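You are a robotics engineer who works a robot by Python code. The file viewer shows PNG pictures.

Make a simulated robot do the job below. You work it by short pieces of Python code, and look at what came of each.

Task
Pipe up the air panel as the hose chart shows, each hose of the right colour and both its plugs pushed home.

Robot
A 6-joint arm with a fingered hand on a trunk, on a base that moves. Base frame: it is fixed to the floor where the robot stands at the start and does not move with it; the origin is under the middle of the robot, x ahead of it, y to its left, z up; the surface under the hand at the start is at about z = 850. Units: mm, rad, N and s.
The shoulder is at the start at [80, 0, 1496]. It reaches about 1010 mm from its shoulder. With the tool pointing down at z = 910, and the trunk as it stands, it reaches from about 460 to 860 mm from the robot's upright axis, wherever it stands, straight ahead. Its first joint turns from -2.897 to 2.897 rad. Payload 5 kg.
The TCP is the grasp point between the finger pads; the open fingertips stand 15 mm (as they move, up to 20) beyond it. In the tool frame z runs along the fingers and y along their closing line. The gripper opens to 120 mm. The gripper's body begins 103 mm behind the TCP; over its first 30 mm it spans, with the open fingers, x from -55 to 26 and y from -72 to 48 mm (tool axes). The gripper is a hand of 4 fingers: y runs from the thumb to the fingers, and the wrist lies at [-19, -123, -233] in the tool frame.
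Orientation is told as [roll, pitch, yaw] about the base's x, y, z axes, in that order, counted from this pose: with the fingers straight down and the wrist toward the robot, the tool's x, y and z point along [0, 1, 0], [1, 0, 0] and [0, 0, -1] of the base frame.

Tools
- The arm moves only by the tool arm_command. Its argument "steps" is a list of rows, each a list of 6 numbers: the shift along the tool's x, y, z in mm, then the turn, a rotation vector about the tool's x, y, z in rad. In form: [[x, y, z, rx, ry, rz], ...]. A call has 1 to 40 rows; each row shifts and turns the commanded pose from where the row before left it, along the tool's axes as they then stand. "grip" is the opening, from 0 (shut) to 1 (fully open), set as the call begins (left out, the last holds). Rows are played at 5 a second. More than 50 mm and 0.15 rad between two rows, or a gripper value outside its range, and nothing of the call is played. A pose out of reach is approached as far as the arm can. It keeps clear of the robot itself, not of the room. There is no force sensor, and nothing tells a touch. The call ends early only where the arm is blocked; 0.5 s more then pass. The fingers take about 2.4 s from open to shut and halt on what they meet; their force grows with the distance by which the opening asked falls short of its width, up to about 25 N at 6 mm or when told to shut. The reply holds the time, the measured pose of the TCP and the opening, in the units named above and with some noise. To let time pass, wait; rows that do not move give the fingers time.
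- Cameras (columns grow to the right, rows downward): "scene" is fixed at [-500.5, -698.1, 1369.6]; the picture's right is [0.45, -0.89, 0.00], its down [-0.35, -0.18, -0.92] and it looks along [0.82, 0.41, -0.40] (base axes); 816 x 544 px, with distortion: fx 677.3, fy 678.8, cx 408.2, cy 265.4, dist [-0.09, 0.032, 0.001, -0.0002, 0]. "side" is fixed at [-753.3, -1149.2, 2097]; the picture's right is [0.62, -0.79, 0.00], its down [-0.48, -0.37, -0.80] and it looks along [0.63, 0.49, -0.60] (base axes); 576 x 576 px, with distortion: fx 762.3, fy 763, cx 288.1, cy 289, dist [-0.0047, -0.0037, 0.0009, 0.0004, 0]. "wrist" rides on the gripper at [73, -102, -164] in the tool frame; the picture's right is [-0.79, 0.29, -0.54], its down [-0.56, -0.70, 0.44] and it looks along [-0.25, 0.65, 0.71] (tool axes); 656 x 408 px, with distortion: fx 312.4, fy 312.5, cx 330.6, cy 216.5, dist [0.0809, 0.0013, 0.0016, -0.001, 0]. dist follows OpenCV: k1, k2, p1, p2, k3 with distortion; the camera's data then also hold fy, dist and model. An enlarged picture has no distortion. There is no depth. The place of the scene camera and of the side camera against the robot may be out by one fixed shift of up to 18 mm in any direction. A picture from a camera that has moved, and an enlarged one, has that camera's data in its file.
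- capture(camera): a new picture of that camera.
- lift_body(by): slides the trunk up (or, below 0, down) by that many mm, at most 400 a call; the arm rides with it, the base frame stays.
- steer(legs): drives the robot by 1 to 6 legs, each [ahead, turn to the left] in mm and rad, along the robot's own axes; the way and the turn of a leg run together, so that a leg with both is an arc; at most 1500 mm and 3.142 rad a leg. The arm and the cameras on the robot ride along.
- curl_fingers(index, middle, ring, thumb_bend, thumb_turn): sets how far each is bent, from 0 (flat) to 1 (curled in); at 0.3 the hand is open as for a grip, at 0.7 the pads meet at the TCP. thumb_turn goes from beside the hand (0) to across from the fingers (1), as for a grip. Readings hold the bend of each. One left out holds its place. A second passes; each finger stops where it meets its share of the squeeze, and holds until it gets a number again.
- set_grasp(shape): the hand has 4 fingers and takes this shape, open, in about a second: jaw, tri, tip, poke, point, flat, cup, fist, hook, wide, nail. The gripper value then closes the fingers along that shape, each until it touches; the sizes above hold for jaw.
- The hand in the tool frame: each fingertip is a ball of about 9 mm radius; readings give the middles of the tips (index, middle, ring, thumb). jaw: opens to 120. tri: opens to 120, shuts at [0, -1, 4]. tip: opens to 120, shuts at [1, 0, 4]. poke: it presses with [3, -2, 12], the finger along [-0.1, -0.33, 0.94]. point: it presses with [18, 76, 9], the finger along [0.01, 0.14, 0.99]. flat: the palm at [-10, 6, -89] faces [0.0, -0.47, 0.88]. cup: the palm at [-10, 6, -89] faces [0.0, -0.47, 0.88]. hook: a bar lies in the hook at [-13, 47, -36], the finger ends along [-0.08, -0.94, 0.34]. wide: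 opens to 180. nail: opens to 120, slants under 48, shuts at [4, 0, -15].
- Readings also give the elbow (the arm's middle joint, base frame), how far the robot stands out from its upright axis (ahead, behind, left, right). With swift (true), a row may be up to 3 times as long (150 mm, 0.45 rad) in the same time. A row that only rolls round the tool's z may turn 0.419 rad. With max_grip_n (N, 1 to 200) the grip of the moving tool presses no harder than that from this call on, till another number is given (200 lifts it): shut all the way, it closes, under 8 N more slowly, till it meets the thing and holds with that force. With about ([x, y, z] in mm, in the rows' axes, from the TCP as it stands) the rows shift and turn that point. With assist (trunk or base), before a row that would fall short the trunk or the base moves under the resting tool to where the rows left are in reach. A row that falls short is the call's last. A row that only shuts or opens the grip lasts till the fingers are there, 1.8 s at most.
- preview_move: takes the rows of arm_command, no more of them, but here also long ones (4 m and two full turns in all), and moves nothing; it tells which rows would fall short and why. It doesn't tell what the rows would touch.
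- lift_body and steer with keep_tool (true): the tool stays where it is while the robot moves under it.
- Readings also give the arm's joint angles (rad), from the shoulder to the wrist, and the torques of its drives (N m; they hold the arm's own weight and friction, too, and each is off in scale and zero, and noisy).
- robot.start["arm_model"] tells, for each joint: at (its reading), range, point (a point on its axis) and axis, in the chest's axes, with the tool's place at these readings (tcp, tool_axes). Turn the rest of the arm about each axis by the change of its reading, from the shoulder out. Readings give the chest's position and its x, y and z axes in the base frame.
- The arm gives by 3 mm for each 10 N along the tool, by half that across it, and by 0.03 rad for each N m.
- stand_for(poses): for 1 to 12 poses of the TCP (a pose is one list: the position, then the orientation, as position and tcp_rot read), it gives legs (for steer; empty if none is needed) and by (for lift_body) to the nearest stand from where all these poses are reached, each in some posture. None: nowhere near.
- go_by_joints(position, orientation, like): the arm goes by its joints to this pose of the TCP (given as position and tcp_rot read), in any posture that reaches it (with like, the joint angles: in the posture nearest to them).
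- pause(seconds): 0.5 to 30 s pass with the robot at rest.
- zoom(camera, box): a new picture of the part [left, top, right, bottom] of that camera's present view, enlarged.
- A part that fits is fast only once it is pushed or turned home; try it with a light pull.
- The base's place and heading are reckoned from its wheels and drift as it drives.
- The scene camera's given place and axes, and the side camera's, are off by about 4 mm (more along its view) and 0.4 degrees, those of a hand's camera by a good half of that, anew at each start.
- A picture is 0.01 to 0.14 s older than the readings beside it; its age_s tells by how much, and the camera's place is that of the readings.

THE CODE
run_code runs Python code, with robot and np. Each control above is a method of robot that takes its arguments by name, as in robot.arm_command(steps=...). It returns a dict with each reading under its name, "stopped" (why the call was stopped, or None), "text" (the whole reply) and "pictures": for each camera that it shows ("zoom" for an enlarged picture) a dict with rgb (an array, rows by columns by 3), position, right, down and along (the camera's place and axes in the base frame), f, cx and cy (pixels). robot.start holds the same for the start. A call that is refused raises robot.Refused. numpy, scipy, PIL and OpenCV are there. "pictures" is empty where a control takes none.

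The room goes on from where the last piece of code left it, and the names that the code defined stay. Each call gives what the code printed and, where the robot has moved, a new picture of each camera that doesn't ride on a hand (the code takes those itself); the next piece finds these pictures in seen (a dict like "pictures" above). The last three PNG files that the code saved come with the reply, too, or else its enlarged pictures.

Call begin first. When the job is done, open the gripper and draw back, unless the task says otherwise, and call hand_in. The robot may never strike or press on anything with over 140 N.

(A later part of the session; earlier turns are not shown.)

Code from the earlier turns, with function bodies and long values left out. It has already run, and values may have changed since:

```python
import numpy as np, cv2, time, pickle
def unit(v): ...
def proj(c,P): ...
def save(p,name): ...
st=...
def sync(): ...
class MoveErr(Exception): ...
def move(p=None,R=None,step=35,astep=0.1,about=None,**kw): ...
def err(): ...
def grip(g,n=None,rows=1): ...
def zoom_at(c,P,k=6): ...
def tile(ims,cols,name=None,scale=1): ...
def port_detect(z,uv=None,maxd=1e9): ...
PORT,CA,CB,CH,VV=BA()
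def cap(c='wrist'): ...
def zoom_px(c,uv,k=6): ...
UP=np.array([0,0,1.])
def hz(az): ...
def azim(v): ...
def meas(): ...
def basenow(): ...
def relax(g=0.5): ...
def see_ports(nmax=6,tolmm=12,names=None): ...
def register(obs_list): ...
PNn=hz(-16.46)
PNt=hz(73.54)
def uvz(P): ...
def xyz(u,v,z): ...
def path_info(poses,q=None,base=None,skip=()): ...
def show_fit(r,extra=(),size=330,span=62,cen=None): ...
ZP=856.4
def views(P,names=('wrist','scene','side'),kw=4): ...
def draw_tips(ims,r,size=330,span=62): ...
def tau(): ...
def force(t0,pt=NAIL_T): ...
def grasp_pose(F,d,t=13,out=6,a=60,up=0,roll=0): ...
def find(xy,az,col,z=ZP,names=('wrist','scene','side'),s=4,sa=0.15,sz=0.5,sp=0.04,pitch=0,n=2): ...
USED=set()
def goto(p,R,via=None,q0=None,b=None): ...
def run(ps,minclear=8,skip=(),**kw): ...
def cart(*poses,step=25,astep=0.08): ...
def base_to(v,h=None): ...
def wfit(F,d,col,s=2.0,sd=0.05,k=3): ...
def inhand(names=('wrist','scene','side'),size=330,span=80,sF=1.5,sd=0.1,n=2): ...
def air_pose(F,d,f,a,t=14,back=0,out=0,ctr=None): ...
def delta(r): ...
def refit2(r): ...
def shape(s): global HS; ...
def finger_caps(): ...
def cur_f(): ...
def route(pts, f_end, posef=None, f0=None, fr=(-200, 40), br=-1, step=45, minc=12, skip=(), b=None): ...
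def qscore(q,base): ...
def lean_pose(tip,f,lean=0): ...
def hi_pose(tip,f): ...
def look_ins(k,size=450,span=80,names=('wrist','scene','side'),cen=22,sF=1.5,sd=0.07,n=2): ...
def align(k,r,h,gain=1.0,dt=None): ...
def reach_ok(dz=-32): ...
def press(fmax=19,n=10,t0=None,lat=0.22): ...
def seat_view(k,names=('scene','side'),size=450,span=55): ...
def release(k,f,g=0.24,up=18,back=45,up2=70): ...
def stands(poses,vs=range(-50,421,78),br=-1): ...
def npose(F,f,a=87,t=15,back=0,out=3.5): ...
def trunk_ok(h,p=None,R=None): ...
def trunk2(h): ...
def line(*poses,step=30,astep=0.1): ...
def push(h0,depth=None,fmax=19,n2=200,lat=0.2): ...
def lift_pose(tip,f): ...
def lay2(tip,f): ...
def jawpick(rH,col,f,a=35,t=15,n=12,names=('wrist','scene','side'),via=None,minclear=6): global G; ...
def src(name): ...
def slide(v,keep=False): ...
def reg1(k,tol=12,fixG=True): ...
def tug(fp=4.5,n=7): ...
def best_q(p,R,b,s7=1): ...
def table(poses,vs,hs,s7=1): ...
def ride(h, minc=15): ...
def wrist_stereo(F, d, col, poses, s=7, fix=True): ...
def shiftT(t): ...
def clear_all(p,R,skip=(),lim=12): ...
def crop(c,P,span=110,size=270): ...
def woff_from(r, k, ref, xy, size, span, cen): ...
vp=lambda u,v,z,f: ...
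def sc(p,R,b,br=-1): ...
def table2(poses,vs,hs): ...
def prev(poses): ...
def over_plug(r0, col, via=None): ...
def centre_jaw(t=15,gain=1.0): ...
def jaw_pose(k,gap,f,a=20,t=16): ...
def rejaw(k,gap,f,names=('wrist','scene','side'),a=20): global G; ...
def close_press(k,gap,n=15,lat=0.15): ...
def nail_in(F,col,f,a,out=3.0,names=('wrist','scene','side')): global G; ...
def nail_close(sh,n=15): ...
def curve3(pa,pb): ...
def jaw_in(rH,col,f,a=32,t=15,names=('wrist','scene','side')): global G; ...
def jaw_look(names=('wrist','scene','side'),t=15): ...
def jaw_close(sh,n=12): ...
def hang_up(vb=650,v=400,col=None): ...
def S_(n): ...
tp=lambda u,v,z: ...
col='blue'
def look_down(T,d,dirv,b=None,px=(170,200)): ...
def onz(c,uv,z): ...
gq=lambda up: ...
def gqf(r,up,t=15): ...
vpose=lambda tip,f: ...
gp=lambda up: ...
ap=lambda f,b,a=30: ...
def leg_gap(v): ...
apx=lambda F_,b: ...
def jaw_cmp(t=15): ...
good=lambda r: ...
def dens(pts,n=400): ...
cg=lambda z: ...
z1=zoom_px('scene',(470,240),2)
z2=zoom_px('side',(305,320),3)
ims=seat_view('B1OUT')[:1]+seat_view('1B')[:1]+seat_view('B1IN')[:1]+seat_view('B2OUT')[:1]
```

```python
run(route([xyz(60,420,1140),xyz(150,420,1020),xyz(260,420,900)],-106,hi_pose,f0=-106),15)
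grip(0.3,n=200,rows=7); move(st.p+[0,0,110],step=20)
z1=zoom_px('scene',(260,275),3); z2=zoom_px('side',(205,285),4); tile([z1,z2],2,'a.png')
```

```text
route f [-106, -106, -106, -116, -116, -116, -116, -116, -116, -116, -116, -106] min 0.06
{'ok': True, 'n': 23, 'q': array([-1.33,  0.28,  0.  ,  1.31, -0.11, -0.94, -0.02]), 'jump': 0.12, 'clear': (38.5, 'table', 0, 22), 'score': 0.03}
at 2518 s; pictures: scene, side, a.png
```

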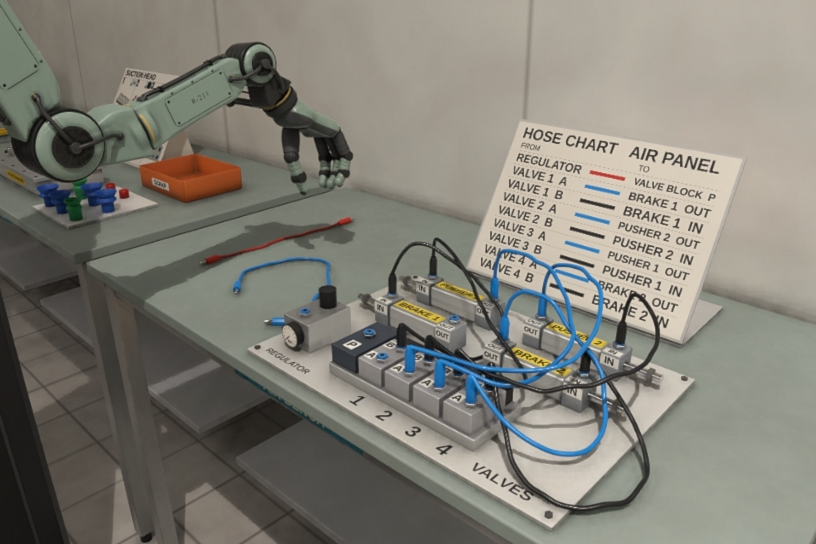

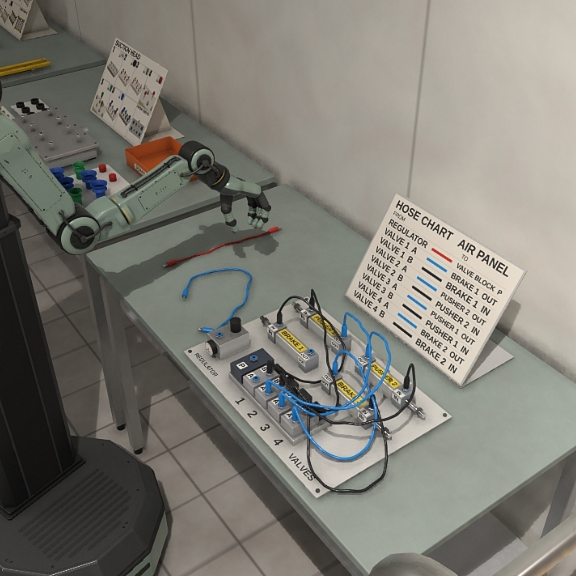

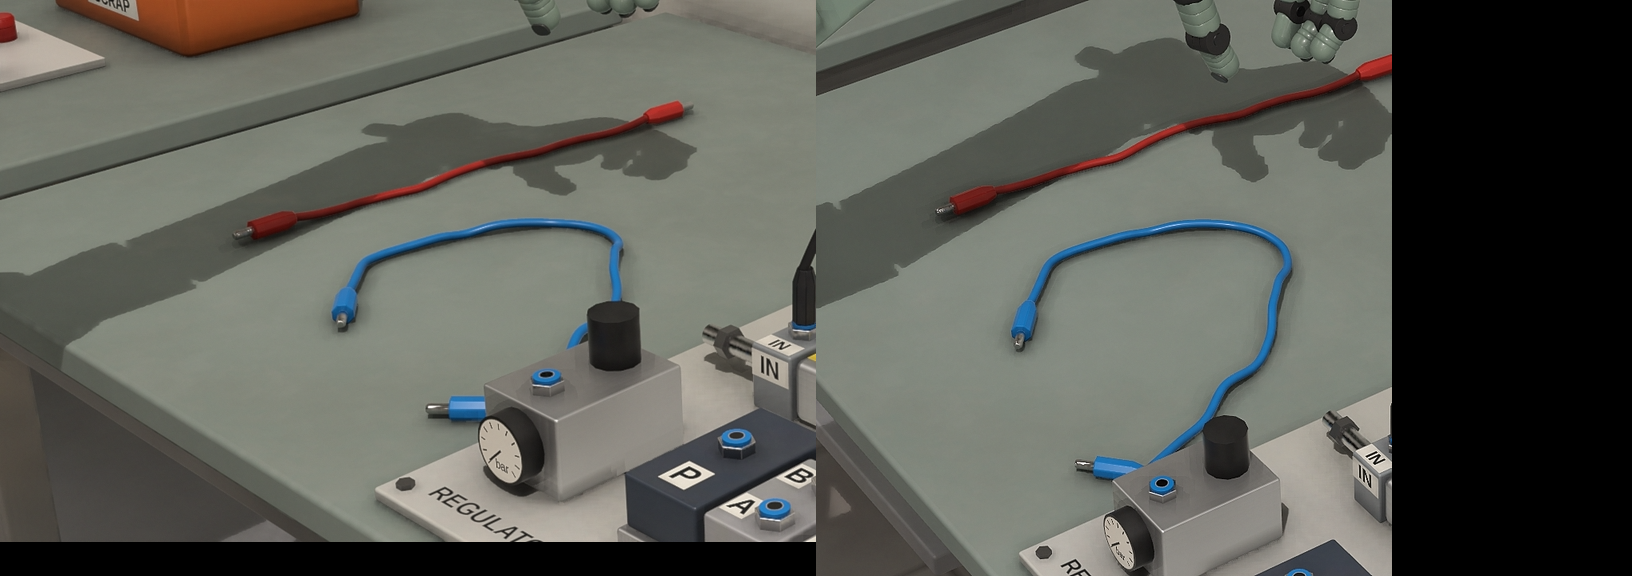

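```python
shape('nail'); grip(0.165,n=200,rows=2)
Pf=onz(z1,(343,313),ZP); Ptl=onz(z1,(350,290),ZP); Pf2=onz(z2,(1021-816,334),ZP); Ptl2=onz(z2,(1032-816,302),ZP); print(uvz(Pf),azim(Pf-Ptl),uvz(Pf2),azim(Pf2-Ptl2))
r0=find(Pf2[:2],azim(Pf2-Ptl2),col,names=('scene','side'),s=3,sa=0.1,sp=0.1,n=3); print(uvz(r0['F']))
gp=lambda up:grasp_pose(r0['F'],hz(azim(r0['d'])),15,2.9,90,up=up)
table2([gp(0),gp(140)],[220,260,300,360,420],[1556]); tile(show_fit(r0,size=400,span=100),2,'a.png')
```

```text
[ 51.49 427.08 856.4 ] -147.49518281393554 [ 49.85 424.59 856.4 ] -147.82025604443348
found [356.71  71.55 856.9 ] az -145.9 pitch -0.0 [(113, 114), (111, 130)]
[ 49.89 424.87 856.9 ]
        1556
220    -0.00
260    -0.06
300    -0.11
360    -0.18
420    -0.24
at 2522 s; pictures: scene, side, a.png
```

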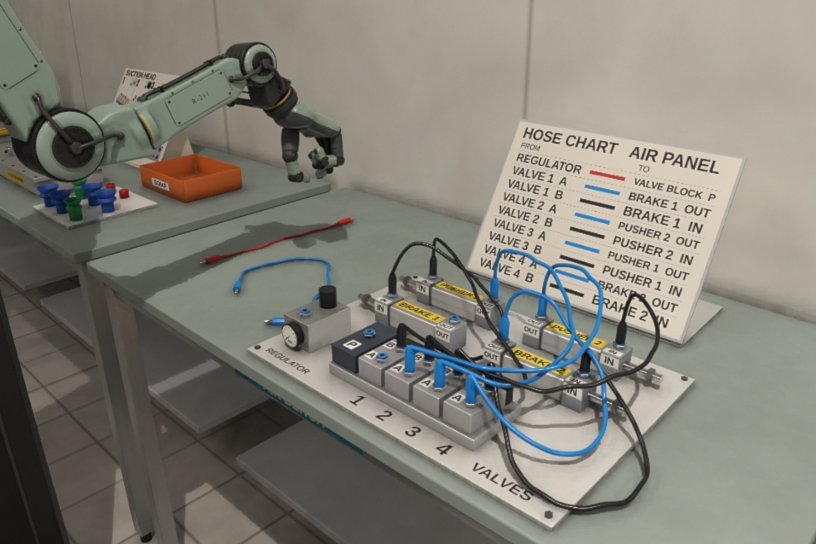

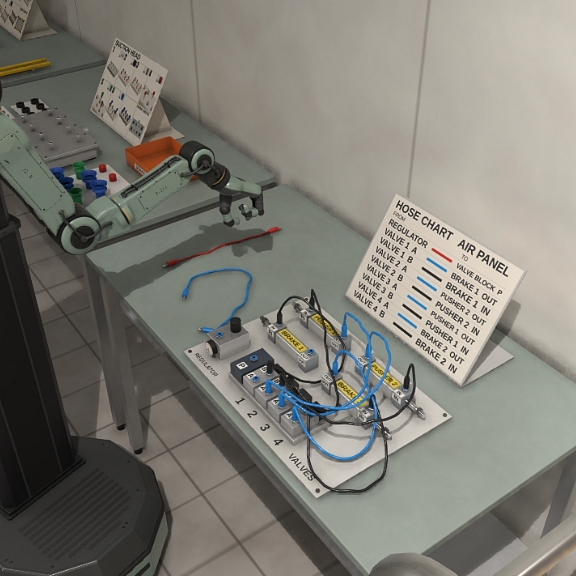

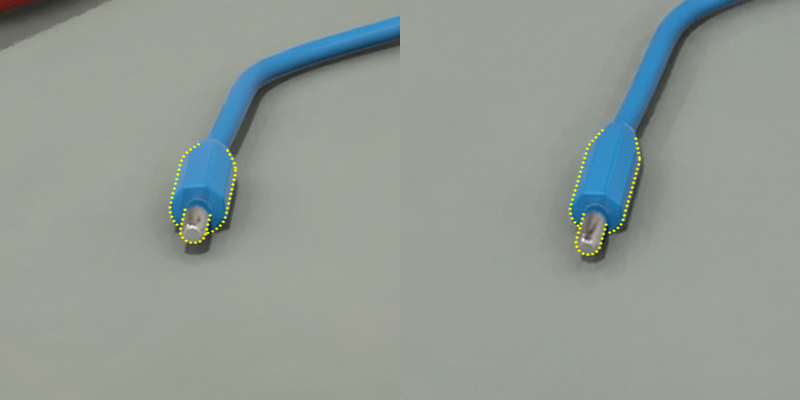

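```python
def gqb(r,up,t=15):
    d=hz(azim(r['d'])); F=r['F'].copy(); F[2]=856.7
    return grasp_pose(F-2*t*d,-d,t,2.9,90,up=up)
table2([gp(0),gp(70)],[100,160,220],[1556])
table2([gqb(r0,0),gqb(r0,100)],[600,700,790],[1480,1556])
G=dict(F=np.array([-12.,-1,-15]),d=np.array([-1.,0,0]),col=col)
for pt_ in [(-60,380,890),(-130,360,885),(-205,350,850),(-205,380,850)]:
    print(pt_,[[sc(*vp(*pt_,f_),base_to(v_,h_)[0]) for f_ in (-30,-15,0,15)] for v_,h_ in ((790,1556),(790,1480))])
print(leg_gap(790))
```

```text
1556
100     0.13
160     0.16
220     0.16
        1480   1556
600     0.26   0.27
700     0.37   0.37
790     0.59   0.59
(-60, 380, 890) [[0.6, 0.56, 0.48, 0.43], [0.42, 0.56, 0.48, 0.42]]
(-130, 360, 885) [[0.52, 0.42, 0.33, 0.28], [0.48, 0.41, 0.33, 0.27]]
(-205, 350, 850) [[0.36, 0.25, 0.17, 0.13], [0.32, 0.21, 0.12, 0.08]]
(-205, 380, 850) [[0.27, 0.16, 0.07, 0.02], [0.24, 0.12, 0.03, -0.03]]
368.1893325483245
at 2522 s; pictures: none, as the robot has not moved
```

```python
o=look_down(xyz(60,80,915),400,-UP+0.1*PNn-0.2*PNt,px=(190,190))
print([(s,a,uvz(p).round(),c) for s,a,p,R,c in o[:5]])
s,a,p,R,c=o[0]; ps=goto(p,R,via=[(st.p+[0,0,110],st.R)]); print([uvz(p_).round() for p_,R_ in ps[::3]])
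run(ps,40); robot.pause(seconds=0.5)
obs=see_ports(5,tolmm=20); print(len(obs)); S_('see_ports'); S_('register')
save(cap(),'a.png')
```

```text
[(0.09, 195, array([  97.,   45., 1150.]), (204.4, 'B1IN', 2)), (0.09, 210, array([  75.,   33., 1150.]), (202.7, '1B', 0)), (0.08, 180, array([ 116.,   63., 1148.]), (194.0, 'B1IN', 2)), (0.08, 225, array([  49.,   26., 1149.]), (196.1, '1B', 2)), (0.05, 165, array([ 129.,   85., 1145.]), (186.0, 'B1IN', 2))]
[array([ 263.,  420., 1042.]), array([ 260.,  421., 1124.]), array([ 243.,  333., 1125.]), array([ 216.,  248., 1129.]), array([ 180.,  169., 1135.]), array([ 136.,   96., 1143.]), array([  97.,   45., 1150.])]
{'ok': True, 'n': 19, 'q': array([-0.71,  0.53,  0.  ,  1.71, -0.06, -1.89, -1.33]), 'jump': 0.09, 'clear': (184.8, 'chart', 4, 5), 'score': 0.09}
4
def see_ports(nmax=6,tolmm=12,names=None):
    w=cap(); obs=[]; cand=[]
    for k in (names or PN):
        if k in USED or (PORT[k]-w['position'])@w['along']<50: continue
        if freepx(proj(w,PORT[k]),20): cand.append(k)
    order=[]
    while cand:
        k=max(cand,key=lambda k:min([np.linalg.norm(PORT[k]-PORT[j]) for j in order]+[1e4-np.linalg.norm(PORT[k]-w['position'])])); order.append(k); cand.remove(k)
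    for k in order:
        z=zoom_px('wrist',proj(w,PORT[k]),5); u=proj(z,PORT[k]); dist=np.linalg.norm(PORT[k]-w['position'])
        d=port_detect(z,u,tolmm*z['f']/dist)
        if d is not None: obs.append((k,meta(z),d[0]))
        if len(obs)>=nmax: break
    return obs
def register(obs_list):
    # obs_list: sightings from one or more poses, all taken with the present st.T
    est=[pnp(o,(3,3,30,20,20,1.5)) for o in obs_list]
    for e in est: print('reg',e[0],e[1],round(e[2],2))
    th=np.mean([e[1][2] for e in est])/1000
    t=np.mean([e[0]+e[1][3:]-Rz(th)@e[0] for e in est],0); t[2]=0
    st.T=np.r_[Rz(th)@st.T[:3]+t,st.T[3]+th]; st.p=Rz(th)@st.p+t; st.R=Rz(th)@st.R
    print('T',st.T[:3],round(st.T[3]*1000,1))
at 2527 s; pictures: scene, side, a.png
```

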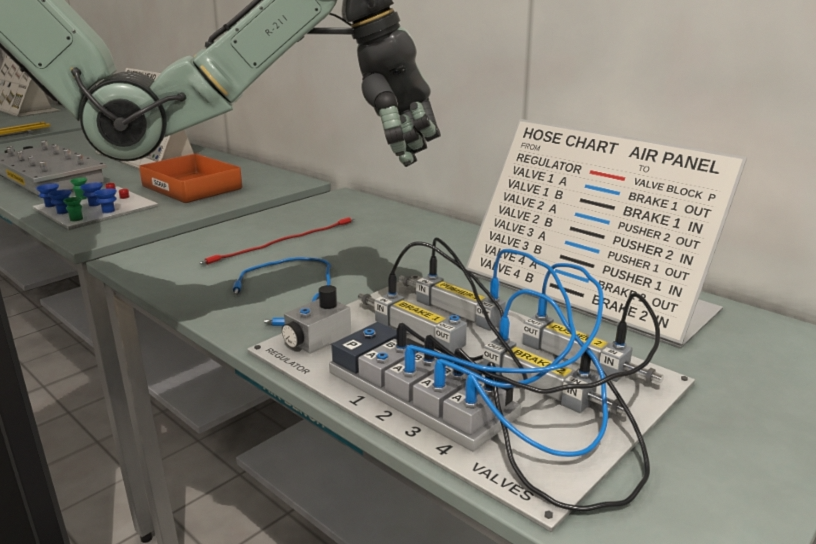

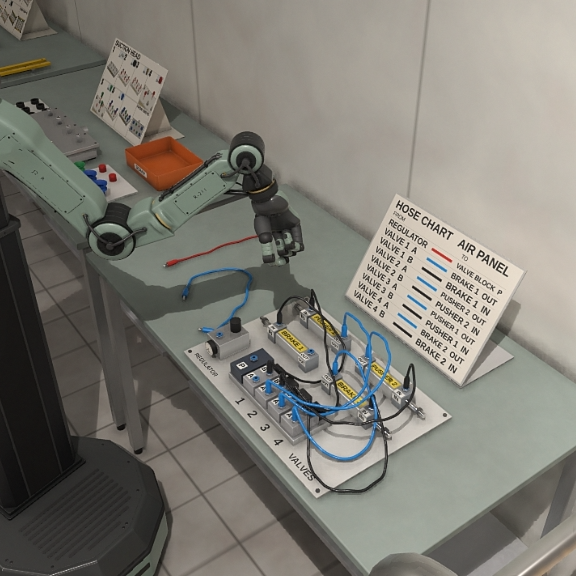

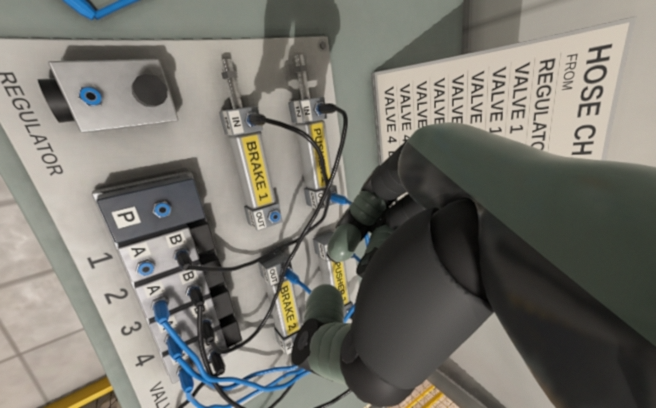

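```python
register([obs]); print(basenow(),leg_gap(790))
obs=see_ports(5,tolmm=10); register([obs]); print(basenow(),leg_gap(790))
for kk in ('P','REG','1A','B1OUT'):
    for cn in ('scene','side'):
        c=zoom_at(cn,PORT[kk],6); D=np.linalg.norm(PORT[kk]-c['position']); o_=port_detect(c,proj(c,PORT[kk]),4*c['f']/D)
        print(kk,cn,None if o_ is None else ((o_[0]-proj(c,PORT[kk]))*D/c['f']).round(2),end='; ')
```

```text
reg [ 294.61 -305.69 1148.2 ] [-0.48  0.57 37.91 -0.81 -1.4  -0.12] 0.24
T [36.81 11.2   0.  ] 140.7
(np.float64(-44.39664165303324), np.float64(258.55737613756924), np.float64(-1.585168233119145), np.float64(1553.0999999999997)) 395.9660848576891
reg [ 293.8  -307.09 1148.2 ] [-0.55  0.42 -0.14 -0.04  0.02 -0.12] 0.2
T [36.81 11.26  0.  ] 140.6
(np.float64(-44.35500156766056), np.float64(258.6237608626831), np.float64(-1.585305548369904), np.float64(1553.1)) 395.90573540794946
P scene [-0.04  0.07]; P side [-0.03  0.02]; REG scene [-0.04  0.01]; REG side [-0.08 -0.02]; 1A scene [0.01 0.01]; 1A side [-0.1 -0. ]; B1OUT scene [-0.07  0.08]; B1OUT side [-0.08  0.09];
at 2527 s; pictures: 4639_zoom.png, 4640_zoom.png, 4641_zoom.png
```

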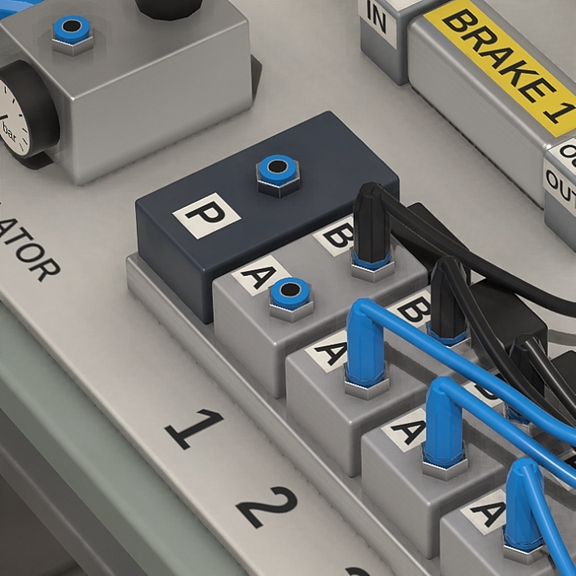

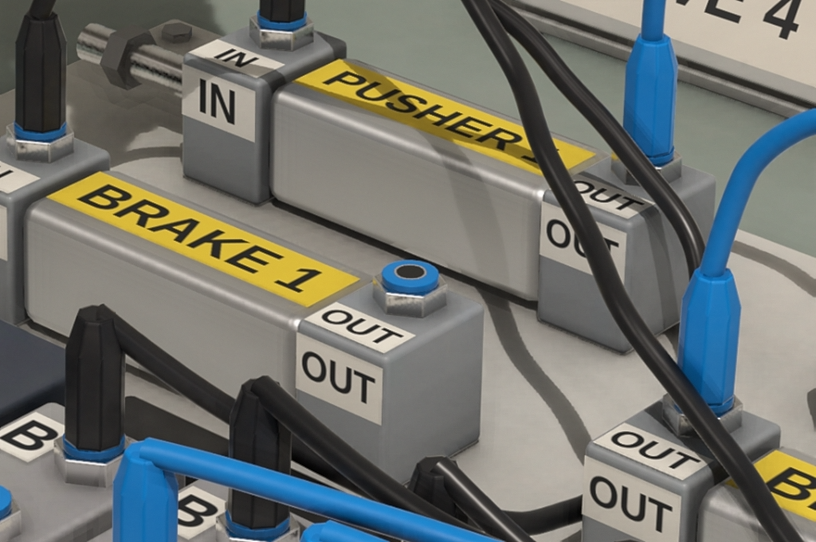

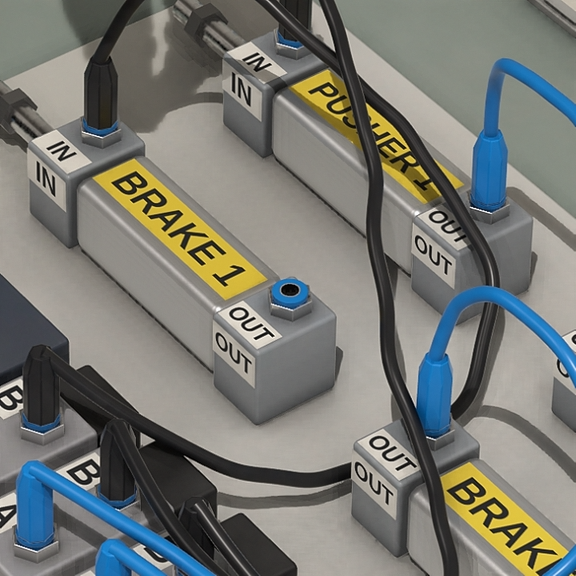

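```python
slide(790); print(uvz(st.p))
run(goto(*gqb(r0,60),via=[gqb(r0,150)]),15); sync()
r=find(r0['F'][:2],azim(r0['d']),col,names=('wrist',),s=5,sa=0.06,sp=0.03,n=3); t=r0['F']-r['F']; t[2]=0; print('drift',t)
p,R=meas(); cams=views(p,('scene','side')); rr_=dict(F=p+R@[0,0,-25.],d=R[:,0],cams=cams,caps=())
tile(show_fit(r,size=400,span=120)+draw_tips(show_fit(rr_,size=400,span=110),rr_,400,110),3,'a.png')
```

```text
[2.1, 565.9, -1.733] None 
[   8.34  344.41 1151.4 ]
{'ok': True, 'n': 21, 'q': array([-0.8 ,  0.2 ,  0.  ,  1.4 , -0.13, -0.97,  0.22]), 'jump': 0.09, 'clear': (59.4, 'table', 0, 20), 'score': 0.13}
found [354.85  70.72 856.56] az -147.3 pitch -0.4 [(74, 98)]
drift [1.86 0.83 0.  ]
at 2533 s; pictures: scene, side, a.png
```

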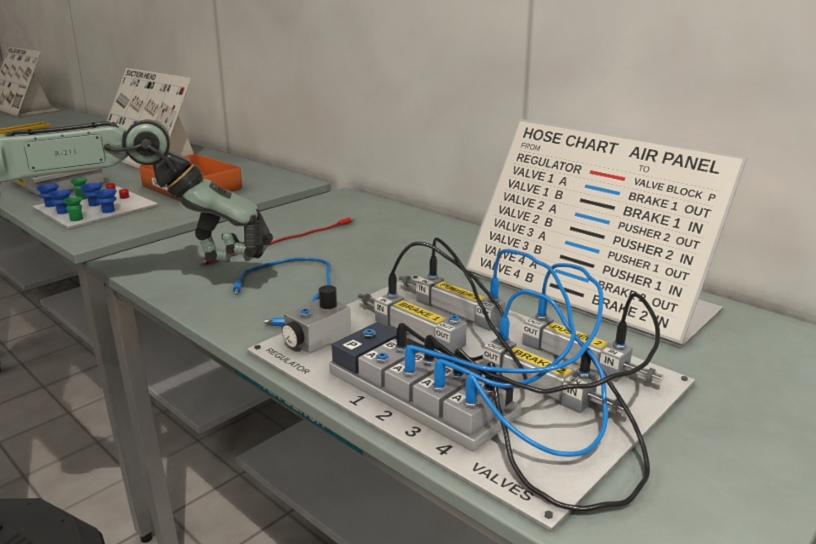

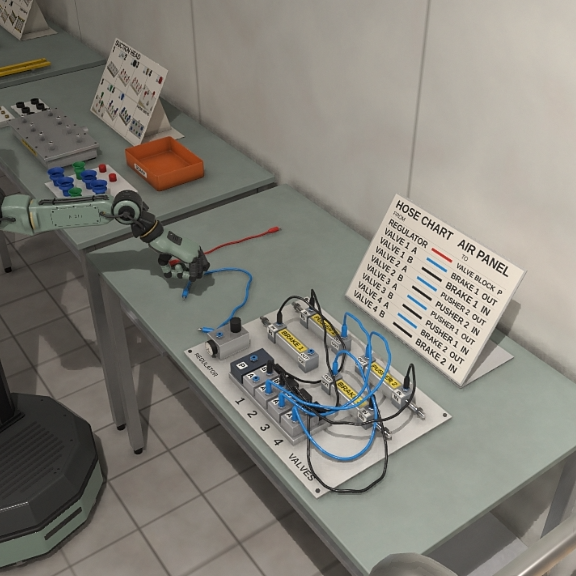

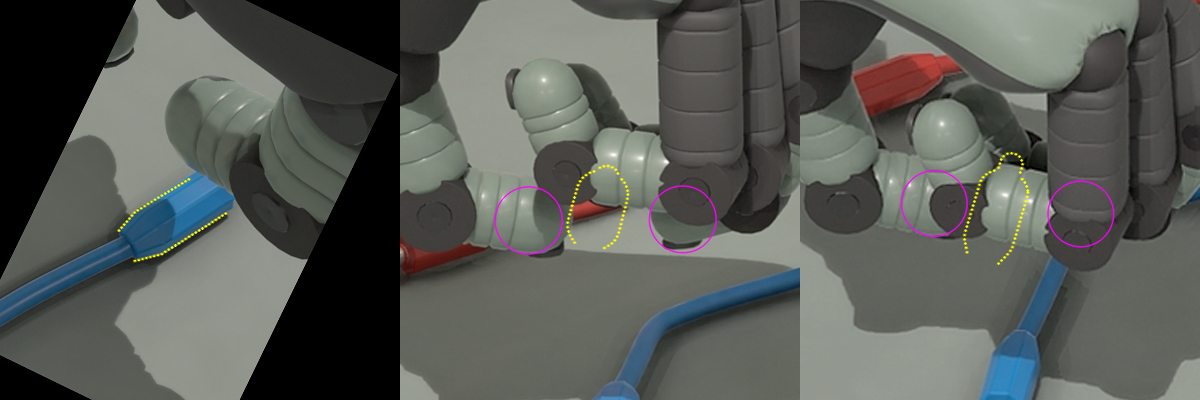

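```python
def pickr(r):
    global G
    move(*gqb(r,24),step=18); relax(0.6); move(*gqb(r,14),step=8); relax(0.5); move(*gqb(r,7),step=5); relax(0.4); t0=tau()
    for up in (3.5,2,0.5,-0.7,-1.7,-2.7,-3.7,-4.7):
        move(*gqb(r,up),step=3); f_=force(t0)
        if f_[2]>3.0: break
    print('touch at',up,err()[:3],f_)
    grip(0,n=5,rows=10); w1=st.r['gripper_width']; grip(0,n=200,rows=5); print('width',w1,st.r['gripper_width'],st.r['fingertips'])
    move(st.p+[0,0,28],step=7); G=dict(F=np.array([-12.,-1,-15]),d=np.array([-1.,0,0]),col=col)
    ims=inhand(names=('wrist',),sd=0.08,sF=1.5,size=450); print(G['F']-15*G['d']); G['F']=np.array([-12.,-1,-15]); G['d']=np.array([-1.,0,0]); return ims
shiftT(t*0.5); ims=pickr(r0); tile(ims,1,'a.png')
```

```text
touch at -1.7 [ 0.31 -0.16  2.  ] [-1.45  2.16  6.7 ]
width 9.5 7.5 [[8.2, 11.5, -14.8], [-10.3, -3.0, -69.4], [-32.6, -5.0, -77.8], [3.1, -14.2, -17.4]]
G [ -9.22  -0.15 -14.84] a -94.8 yaw 3.0 [(74, 96)] w 7.0
[  5.71  -0.92 -13.58]
at 2544 s; pictures: scene, side, a.png
```

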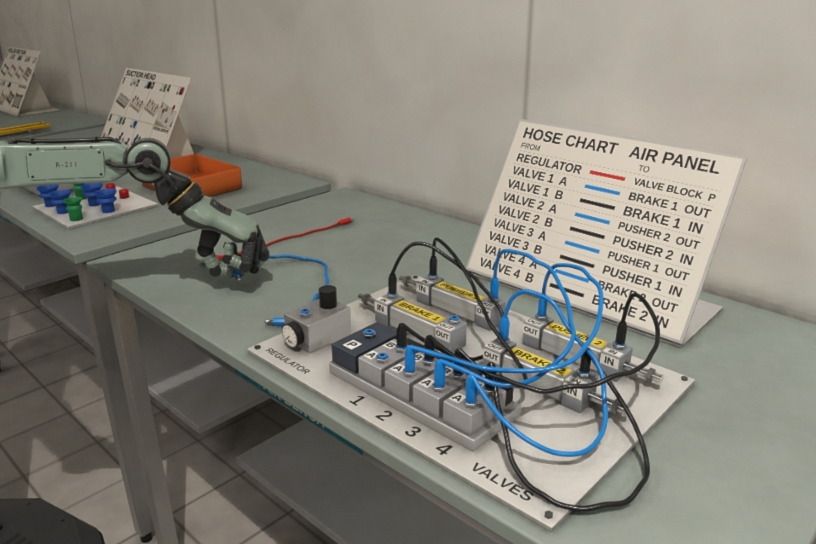

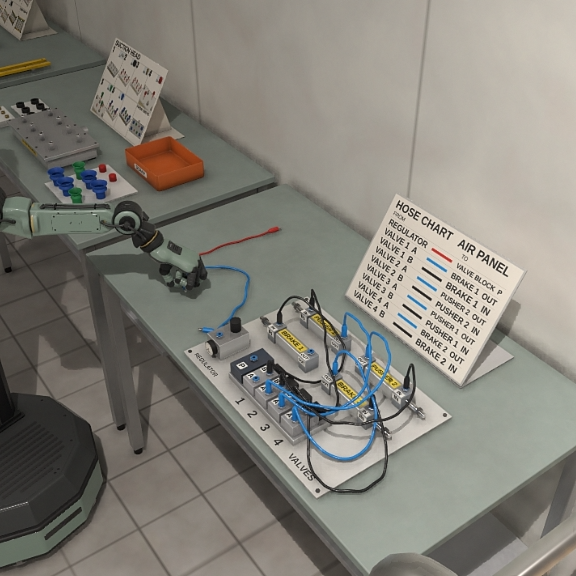

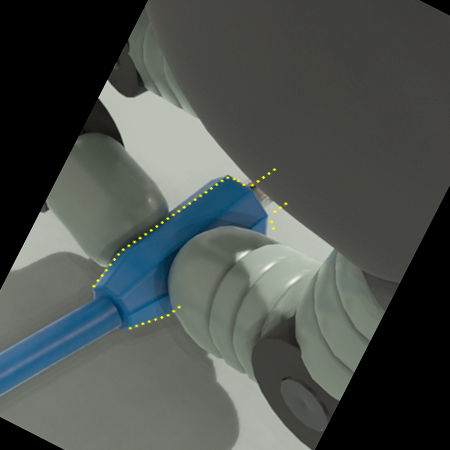

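```python
run(cart(vp(-30,400,890,20),vp(-120,375,885,5),vp(-195,355,850,-5)),3); print(st.r['gripper_width'])
```

```text
{'ok': True, 'n': 12, 'q': array([-0.51, -0.09,  0.  ,  1.54, -0.42, -0.94,  0.74]), 'jump': 0.06, 'clear': (22.0, 'table', 0, 8), 'score': 0.3}
6.3
at 2547 s; pictures: scene, side
```

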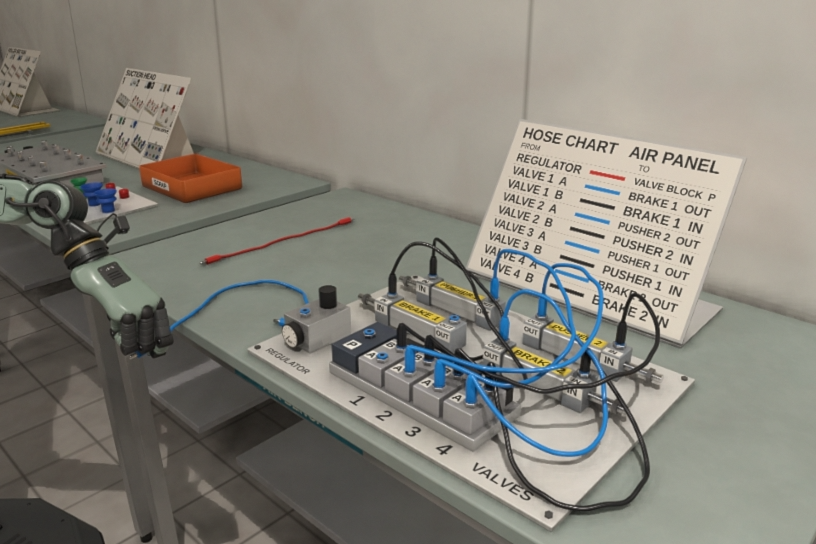

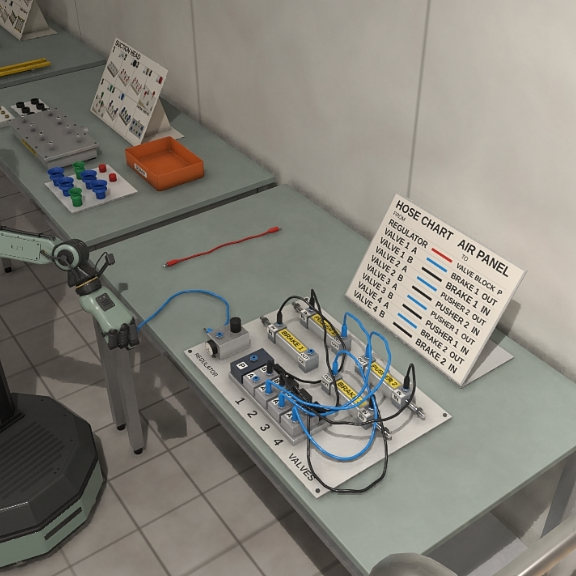

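```python
grip(0.25,n=200,rows=6); move(st.p+[0,0,80]-20*PNn,step=20); shape('jaw'); grip(0.24)
z1=zoom_px('scene',(180,365),4); z2=zoom_px('side',(142,345),5); tile([z1,z2],2,'a.png')
```

```text
at 2557 s; pictures: scene, side, a.png
```

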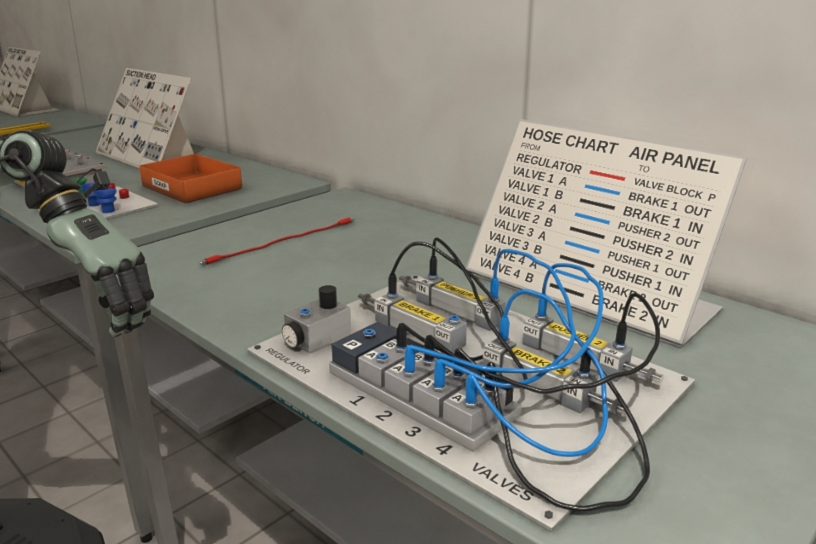

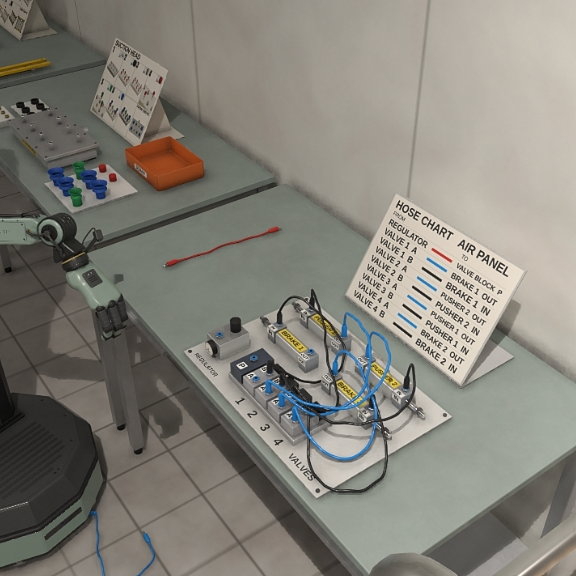

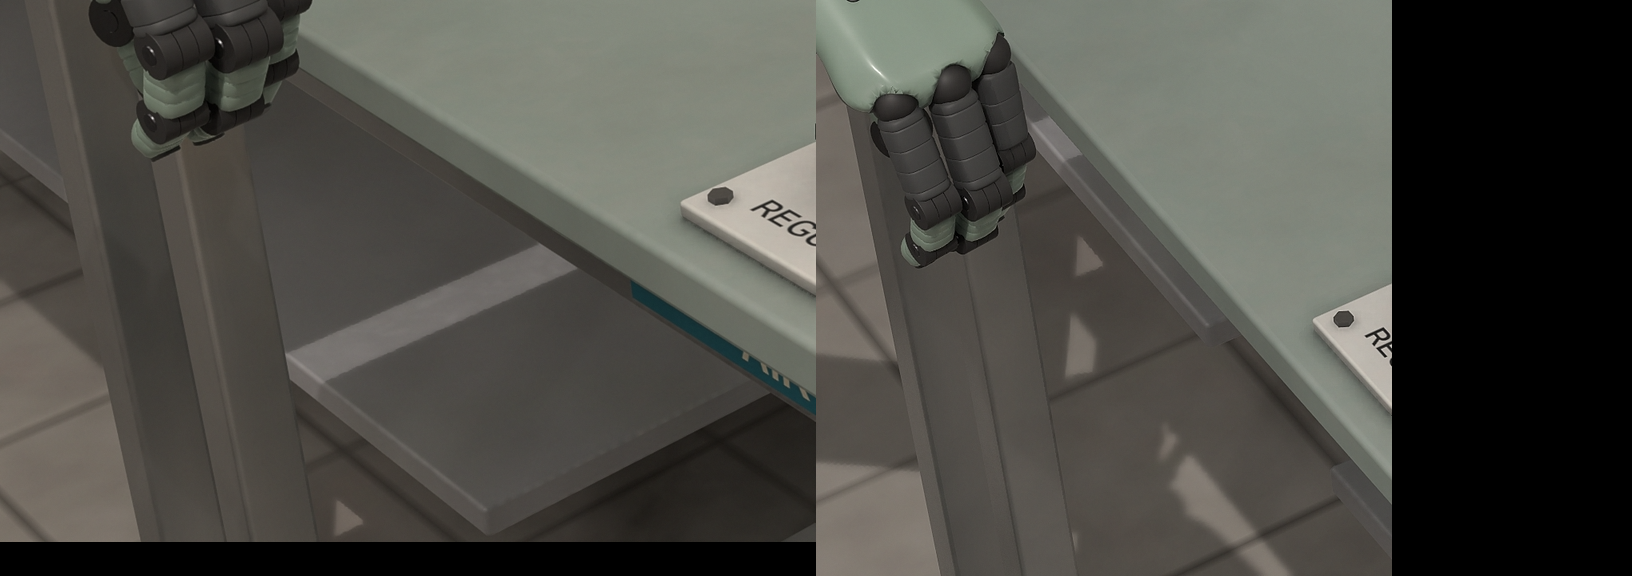

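```python
shape('nail'); grip(0.165,n=200,rows=2)
z2=zoom_px('side',(120,540),6)
o=look_down(xyz(-280,300,0),1050,-UP+0.0*PNn+0.12*PNt)
print([(s,a,uvz(p).round(),c) for s,a,p,R,c in o[:6]])
s,a,p,R,c=o[0]; run(goto(p,R),40); robot.pause(seconds=0.5)
w=cap(); zw=zoom_px('wrist',proj(w,xyz(-280,300,0)),2.5); tile([z2,zw],2,'a.png')
```

```text
[(0.52, 345, array([-384.,  193.,  865.]), (259.7, 'table', 17)), (0.45, 0, array([-382.,  220.,  868.]), (259.4, 'table', 17)), (0.34, 15, array([-372.,  245.,  872.]), (259.0, 'table', 3)), (0.34, 330, array([-380.,  166.,  862.]), (251.8, 'table', 7)), (0.27, 165, array([-176.,  199.,  866.]), (58.8, 'table', 11)), (0.25, 30, array([-356.,  267.,  874.]), (240.9, 'table', 3))]
{'ok': True, 'n': 10, 'q': array([ 0.11,  0.53,  0.  ,  0.87, -0.17, -1.42,  0.22]), 'jump': 0.11, 'clear': (110.7, 'table', 2, 0), 'score': 0.32}
at 2564 s; pictures: scene, side, a.png
```

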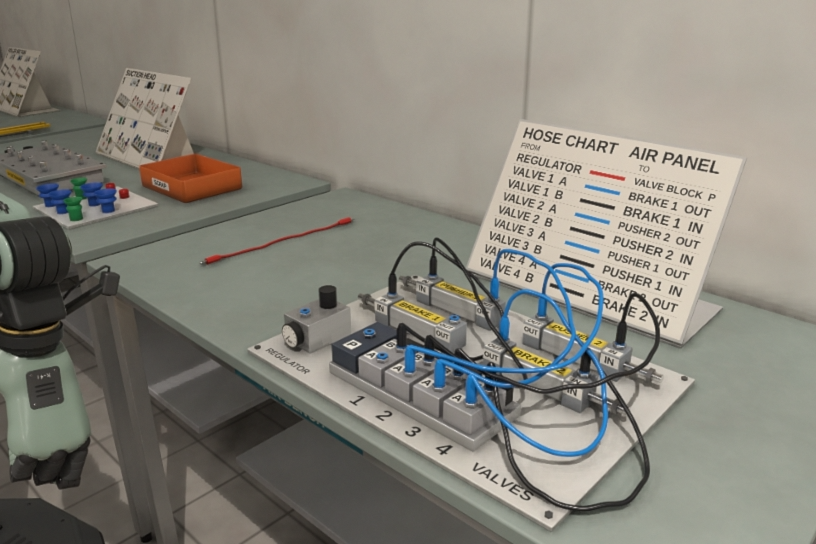

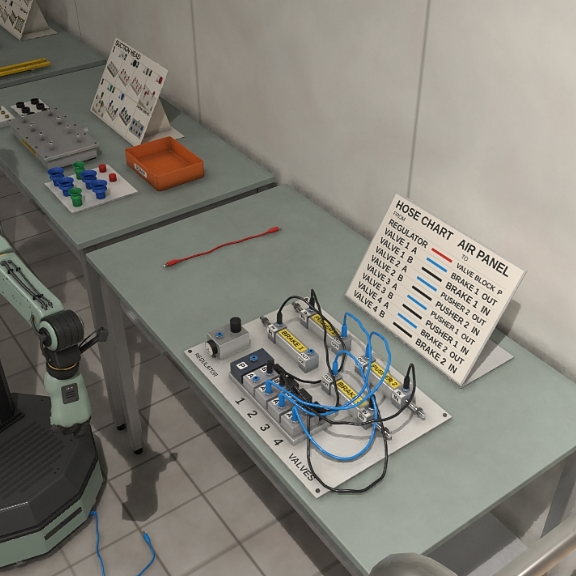

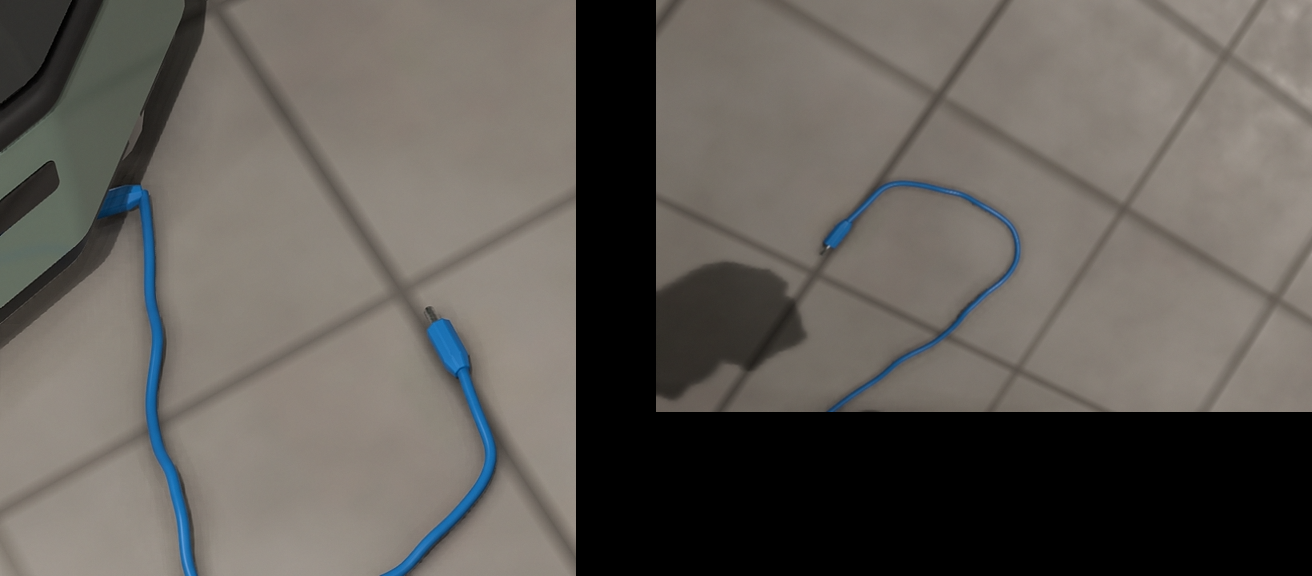

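```python
Ps=onz(z2,(436,326),6.4); Ps2=onz(z2,(462,370),6.4); print('stiff',uvz(Ps),azim(Ps-Ps2))
Pt=onz(z2,(142,194),6.4); Pt2=onz(z2,(100,208),6.4); print('free tail',uvz(Pt),azim(Pt2-Pt), uvz([basenow()[0],basenow()[1],0]))
o=look_down(xyz(-400,1400,0),1250,-UP+0.45*PNt-0.15*PNn)
print([(s,a,uvz(p).round(),c) for s,a,p,R,c in o[:6]])
```

```text
stiff [-182.13  411.63    6.4 ] 71.32468370603726
free tail [-274.8   581.64    6.4 ] 151.38916470198984 [-471.23  791.72    0.  ]
[(0.3, 105, array([-234., 1059., 1008.]), (207.9, 'table', 3)), (0.3, 210, array([-162.,  927.,  938.]), (103.6, 'table', 9)), (0.3, 225, array([-178.,  905.,  930.]), (93.5, 'table', 11)), (0.3, 240, array([-198.,  888.,  926.]), (90.9, 'table', 11)), (0.3, 255, array([-222.,  876.,  924.]), (100.0, 'table', 9)), (0.3, 270, array([-249.,  870.,  925.]), (111.3, 'table', 4))]
at 2564 s; pictures: none, as the robot has not moved
```

```python
s,a,p,R,c=o[0]; ps=goto(p,R,via=[(st.p+[0,0,150]+100*PNn,st.R)]); print([uvz(p_).round() for p_,R_ in ps[::4]],path_info(ps))
if max(uvz(p_)[0] for p_,R_ in ps if uvz(p_)[1]>780)<-100 or min(p_[2] for p_,R_ in ps if uvz(p_)[1]>780)>1000:
    run(ps,60); robot.pause(seconds=0.5); w=cap(); im=np.asarray(w['rgb']).copy()
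    for v_ in (790,950,1050):
        b=base_to(v_)[0]
        for a_ in np.linspace(0,6.28,60):
            u=proj(w,np.array([b[0]+340*np.cos(a_),b[1]+340*np.sin(a_),0]))
            if np.abs(u).max()<2000: cv2.circle(im,(int(u[0]),int(u[1])),1,(255,255,0),-1)
    save(cv2.resize(im,None,fx=2,fy=2),'a.png')
```

```text
[array([-368.,  188.,  889.]), array([-302.,  189.,  988.]), array([-253.,  213., 1010.]), array([-196.,  253., 1003.]), array([-146.,  300.,  997.]), array([-103.,  351.,  991.]), array([-67., 405., 986.]), array([-39., 463., 981.]), array([-19., 522., 978.]), array([ -6., 583., 974.]), array([ -1., 645., 972.]), array([ -3., 706., 971.]), array([-13., 766., 972.]), array([-36., 838., 974.]), array([-73., 910., 979.]), array([-124.,  975.,  987.]), array([-185., 1029.,  998.])] {'ok': True, 'n': 68, 'q': array([-2.04, -0.11,  0.  ,  2.07,  0.61, -1.66, -2.01]), 'margin': 0.15, 'jump': 0.07, 'clear': (118.3, 'box3', 4, 17), 'sing': 1.49, 'score': 0.12}
at 2564 s; pictures: none, as the robot has not moved
```

```python
ps=goto(p+[0,0,110],R,via=[(st.p+[0,0,260]+60*PNn,st.R)]); print([uvz(p_).round() for p_,R_ in ps[::5]],path_info(ps))
if min(p_[2] for p_,R_ in ps if uvz(p_)[1]>700)>1050:
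    run(ps,60); robot.pause(seconds=0.5); w=cap(); im=np.asarray(w['rgb']).copy()
    for v_ in (790,950,1100):
        b=base_to(v_)[0]
        for a_ in np.linspace(0,6.28,60):
            P_=np.array([b[0]+340*np.cos(a_),b[1]+340*np.sin(a_),0]); u=proj(w,P_)
            if np.abs(u).max()<2000 and unit(P_-w['position'])@w['along']>0.55: cv2.circle(im,(int(u[0]),int(u[1])),1,(255,255,0),-1)
    save(cv2.resize(im,None,fx=2,fy=2),'a.png')
```

```text
[array([-378.,  185.,  892.]), array([-345.,  173., 1032.]), array([-308.,  202., 1122.]), array([-231.,  244., 1115.]), array([-163.,  296., 1108.]), array([-106.,  358., 1102.]), array([ -60.,  427., 1096.]), array([ -27.,  501., 1092.]), array([  -6.,  578., 1089.]), array([   2.,  658., 1087.]), array([  -4.,  737., 1087.]), array([ -28.,  829., 1089.]), array([ -77.,  923., 1095.]), array([-149., 1002., 1105.]), array([-234., 1059., 1118.])] {'ok': False, 'i': 7, 'n': 71, 'q': array([ 0.02,  0.61,  0.  ,  1.4 , -0.19, -2.01,  0.2 ])}
{'ok': False, 'i': 7, 'n': 71, 'q': array([ 0.02,  0.61,  0.  ,  1.4 , -0.19, -2.01,  0.2 ])}
Traceback (most recent call last):
  File "code441", line 3, in <module>
    run(ps,60); robot.pause(seconds=0.5); w=cap(); im=np.asarray(w['rgb']).copy()
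    ~~~^^^^^^^
MoveErr: path refused
at 2564 s; pictures: none, as the robot has not moved
```

```python
def down_pose(P,az_y):
    y=hz(az_y); z=-UP; return np.asarray(P,float),np.c_[np.cross(y,z),y,z]
best=None
for a1 in (-110,-80,-50):
  for a2 in (-10,20,50):
    for dzz in (110,60):
        try: ps=goto(p+[0,0,dzz],R,via=[down_pose(xyz(-180,260,1050),a1),down_pose(xyz(-20,700,1100),a2)])
        except MoveErr: continue
        i_=path_info(ps)
        if i_['ok'] and (best is None or i_['score']>best[0]): best=(i_['score'],ps,a1,a2,dzz,min(p_[2] for p_,R_ in ps if uvz(p_)[1]>760))
print(best[0],best[2:]); ps=best[1]
if best[5]>1030:
    run(ps,60); robot.pause(seconds=0.5); w=cap(); im=np.asarray(w['rgb']).copy()
    for v_ in (790,950,1100):
        b=base_to(v_)[0]
        for a_ in np.linspace(0,6.28,60):
            P_=np.array([b[0]+340*np.cos(a_),b[1]+340*np.sin(a_),0]); u=proj(w,P_)
            if np.abs(u).max()<2000 and unit(P_-w['position'])@w['along']>0.55: cv2.circle(im,(int(u[0]),int(u[1])),1,(255,255,0),-1)
    save(cv2.resize(im,None,fx=2,fy=2),'a.png')
```

```text
0.16 (-110, -10, 60, np.float64(1067.560104731674))
{'ok': True, 'n': 66, 'q': array([-2.04, -0.05,  0.  ,  2.2 ,  0.63, -1.82, -1.9 ]), 'jump': 0.12, 'clear': (186.0, 'table', 0, 5), 'score': 0.16}
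at 2578 s; pictures: scene, side, a.png
```

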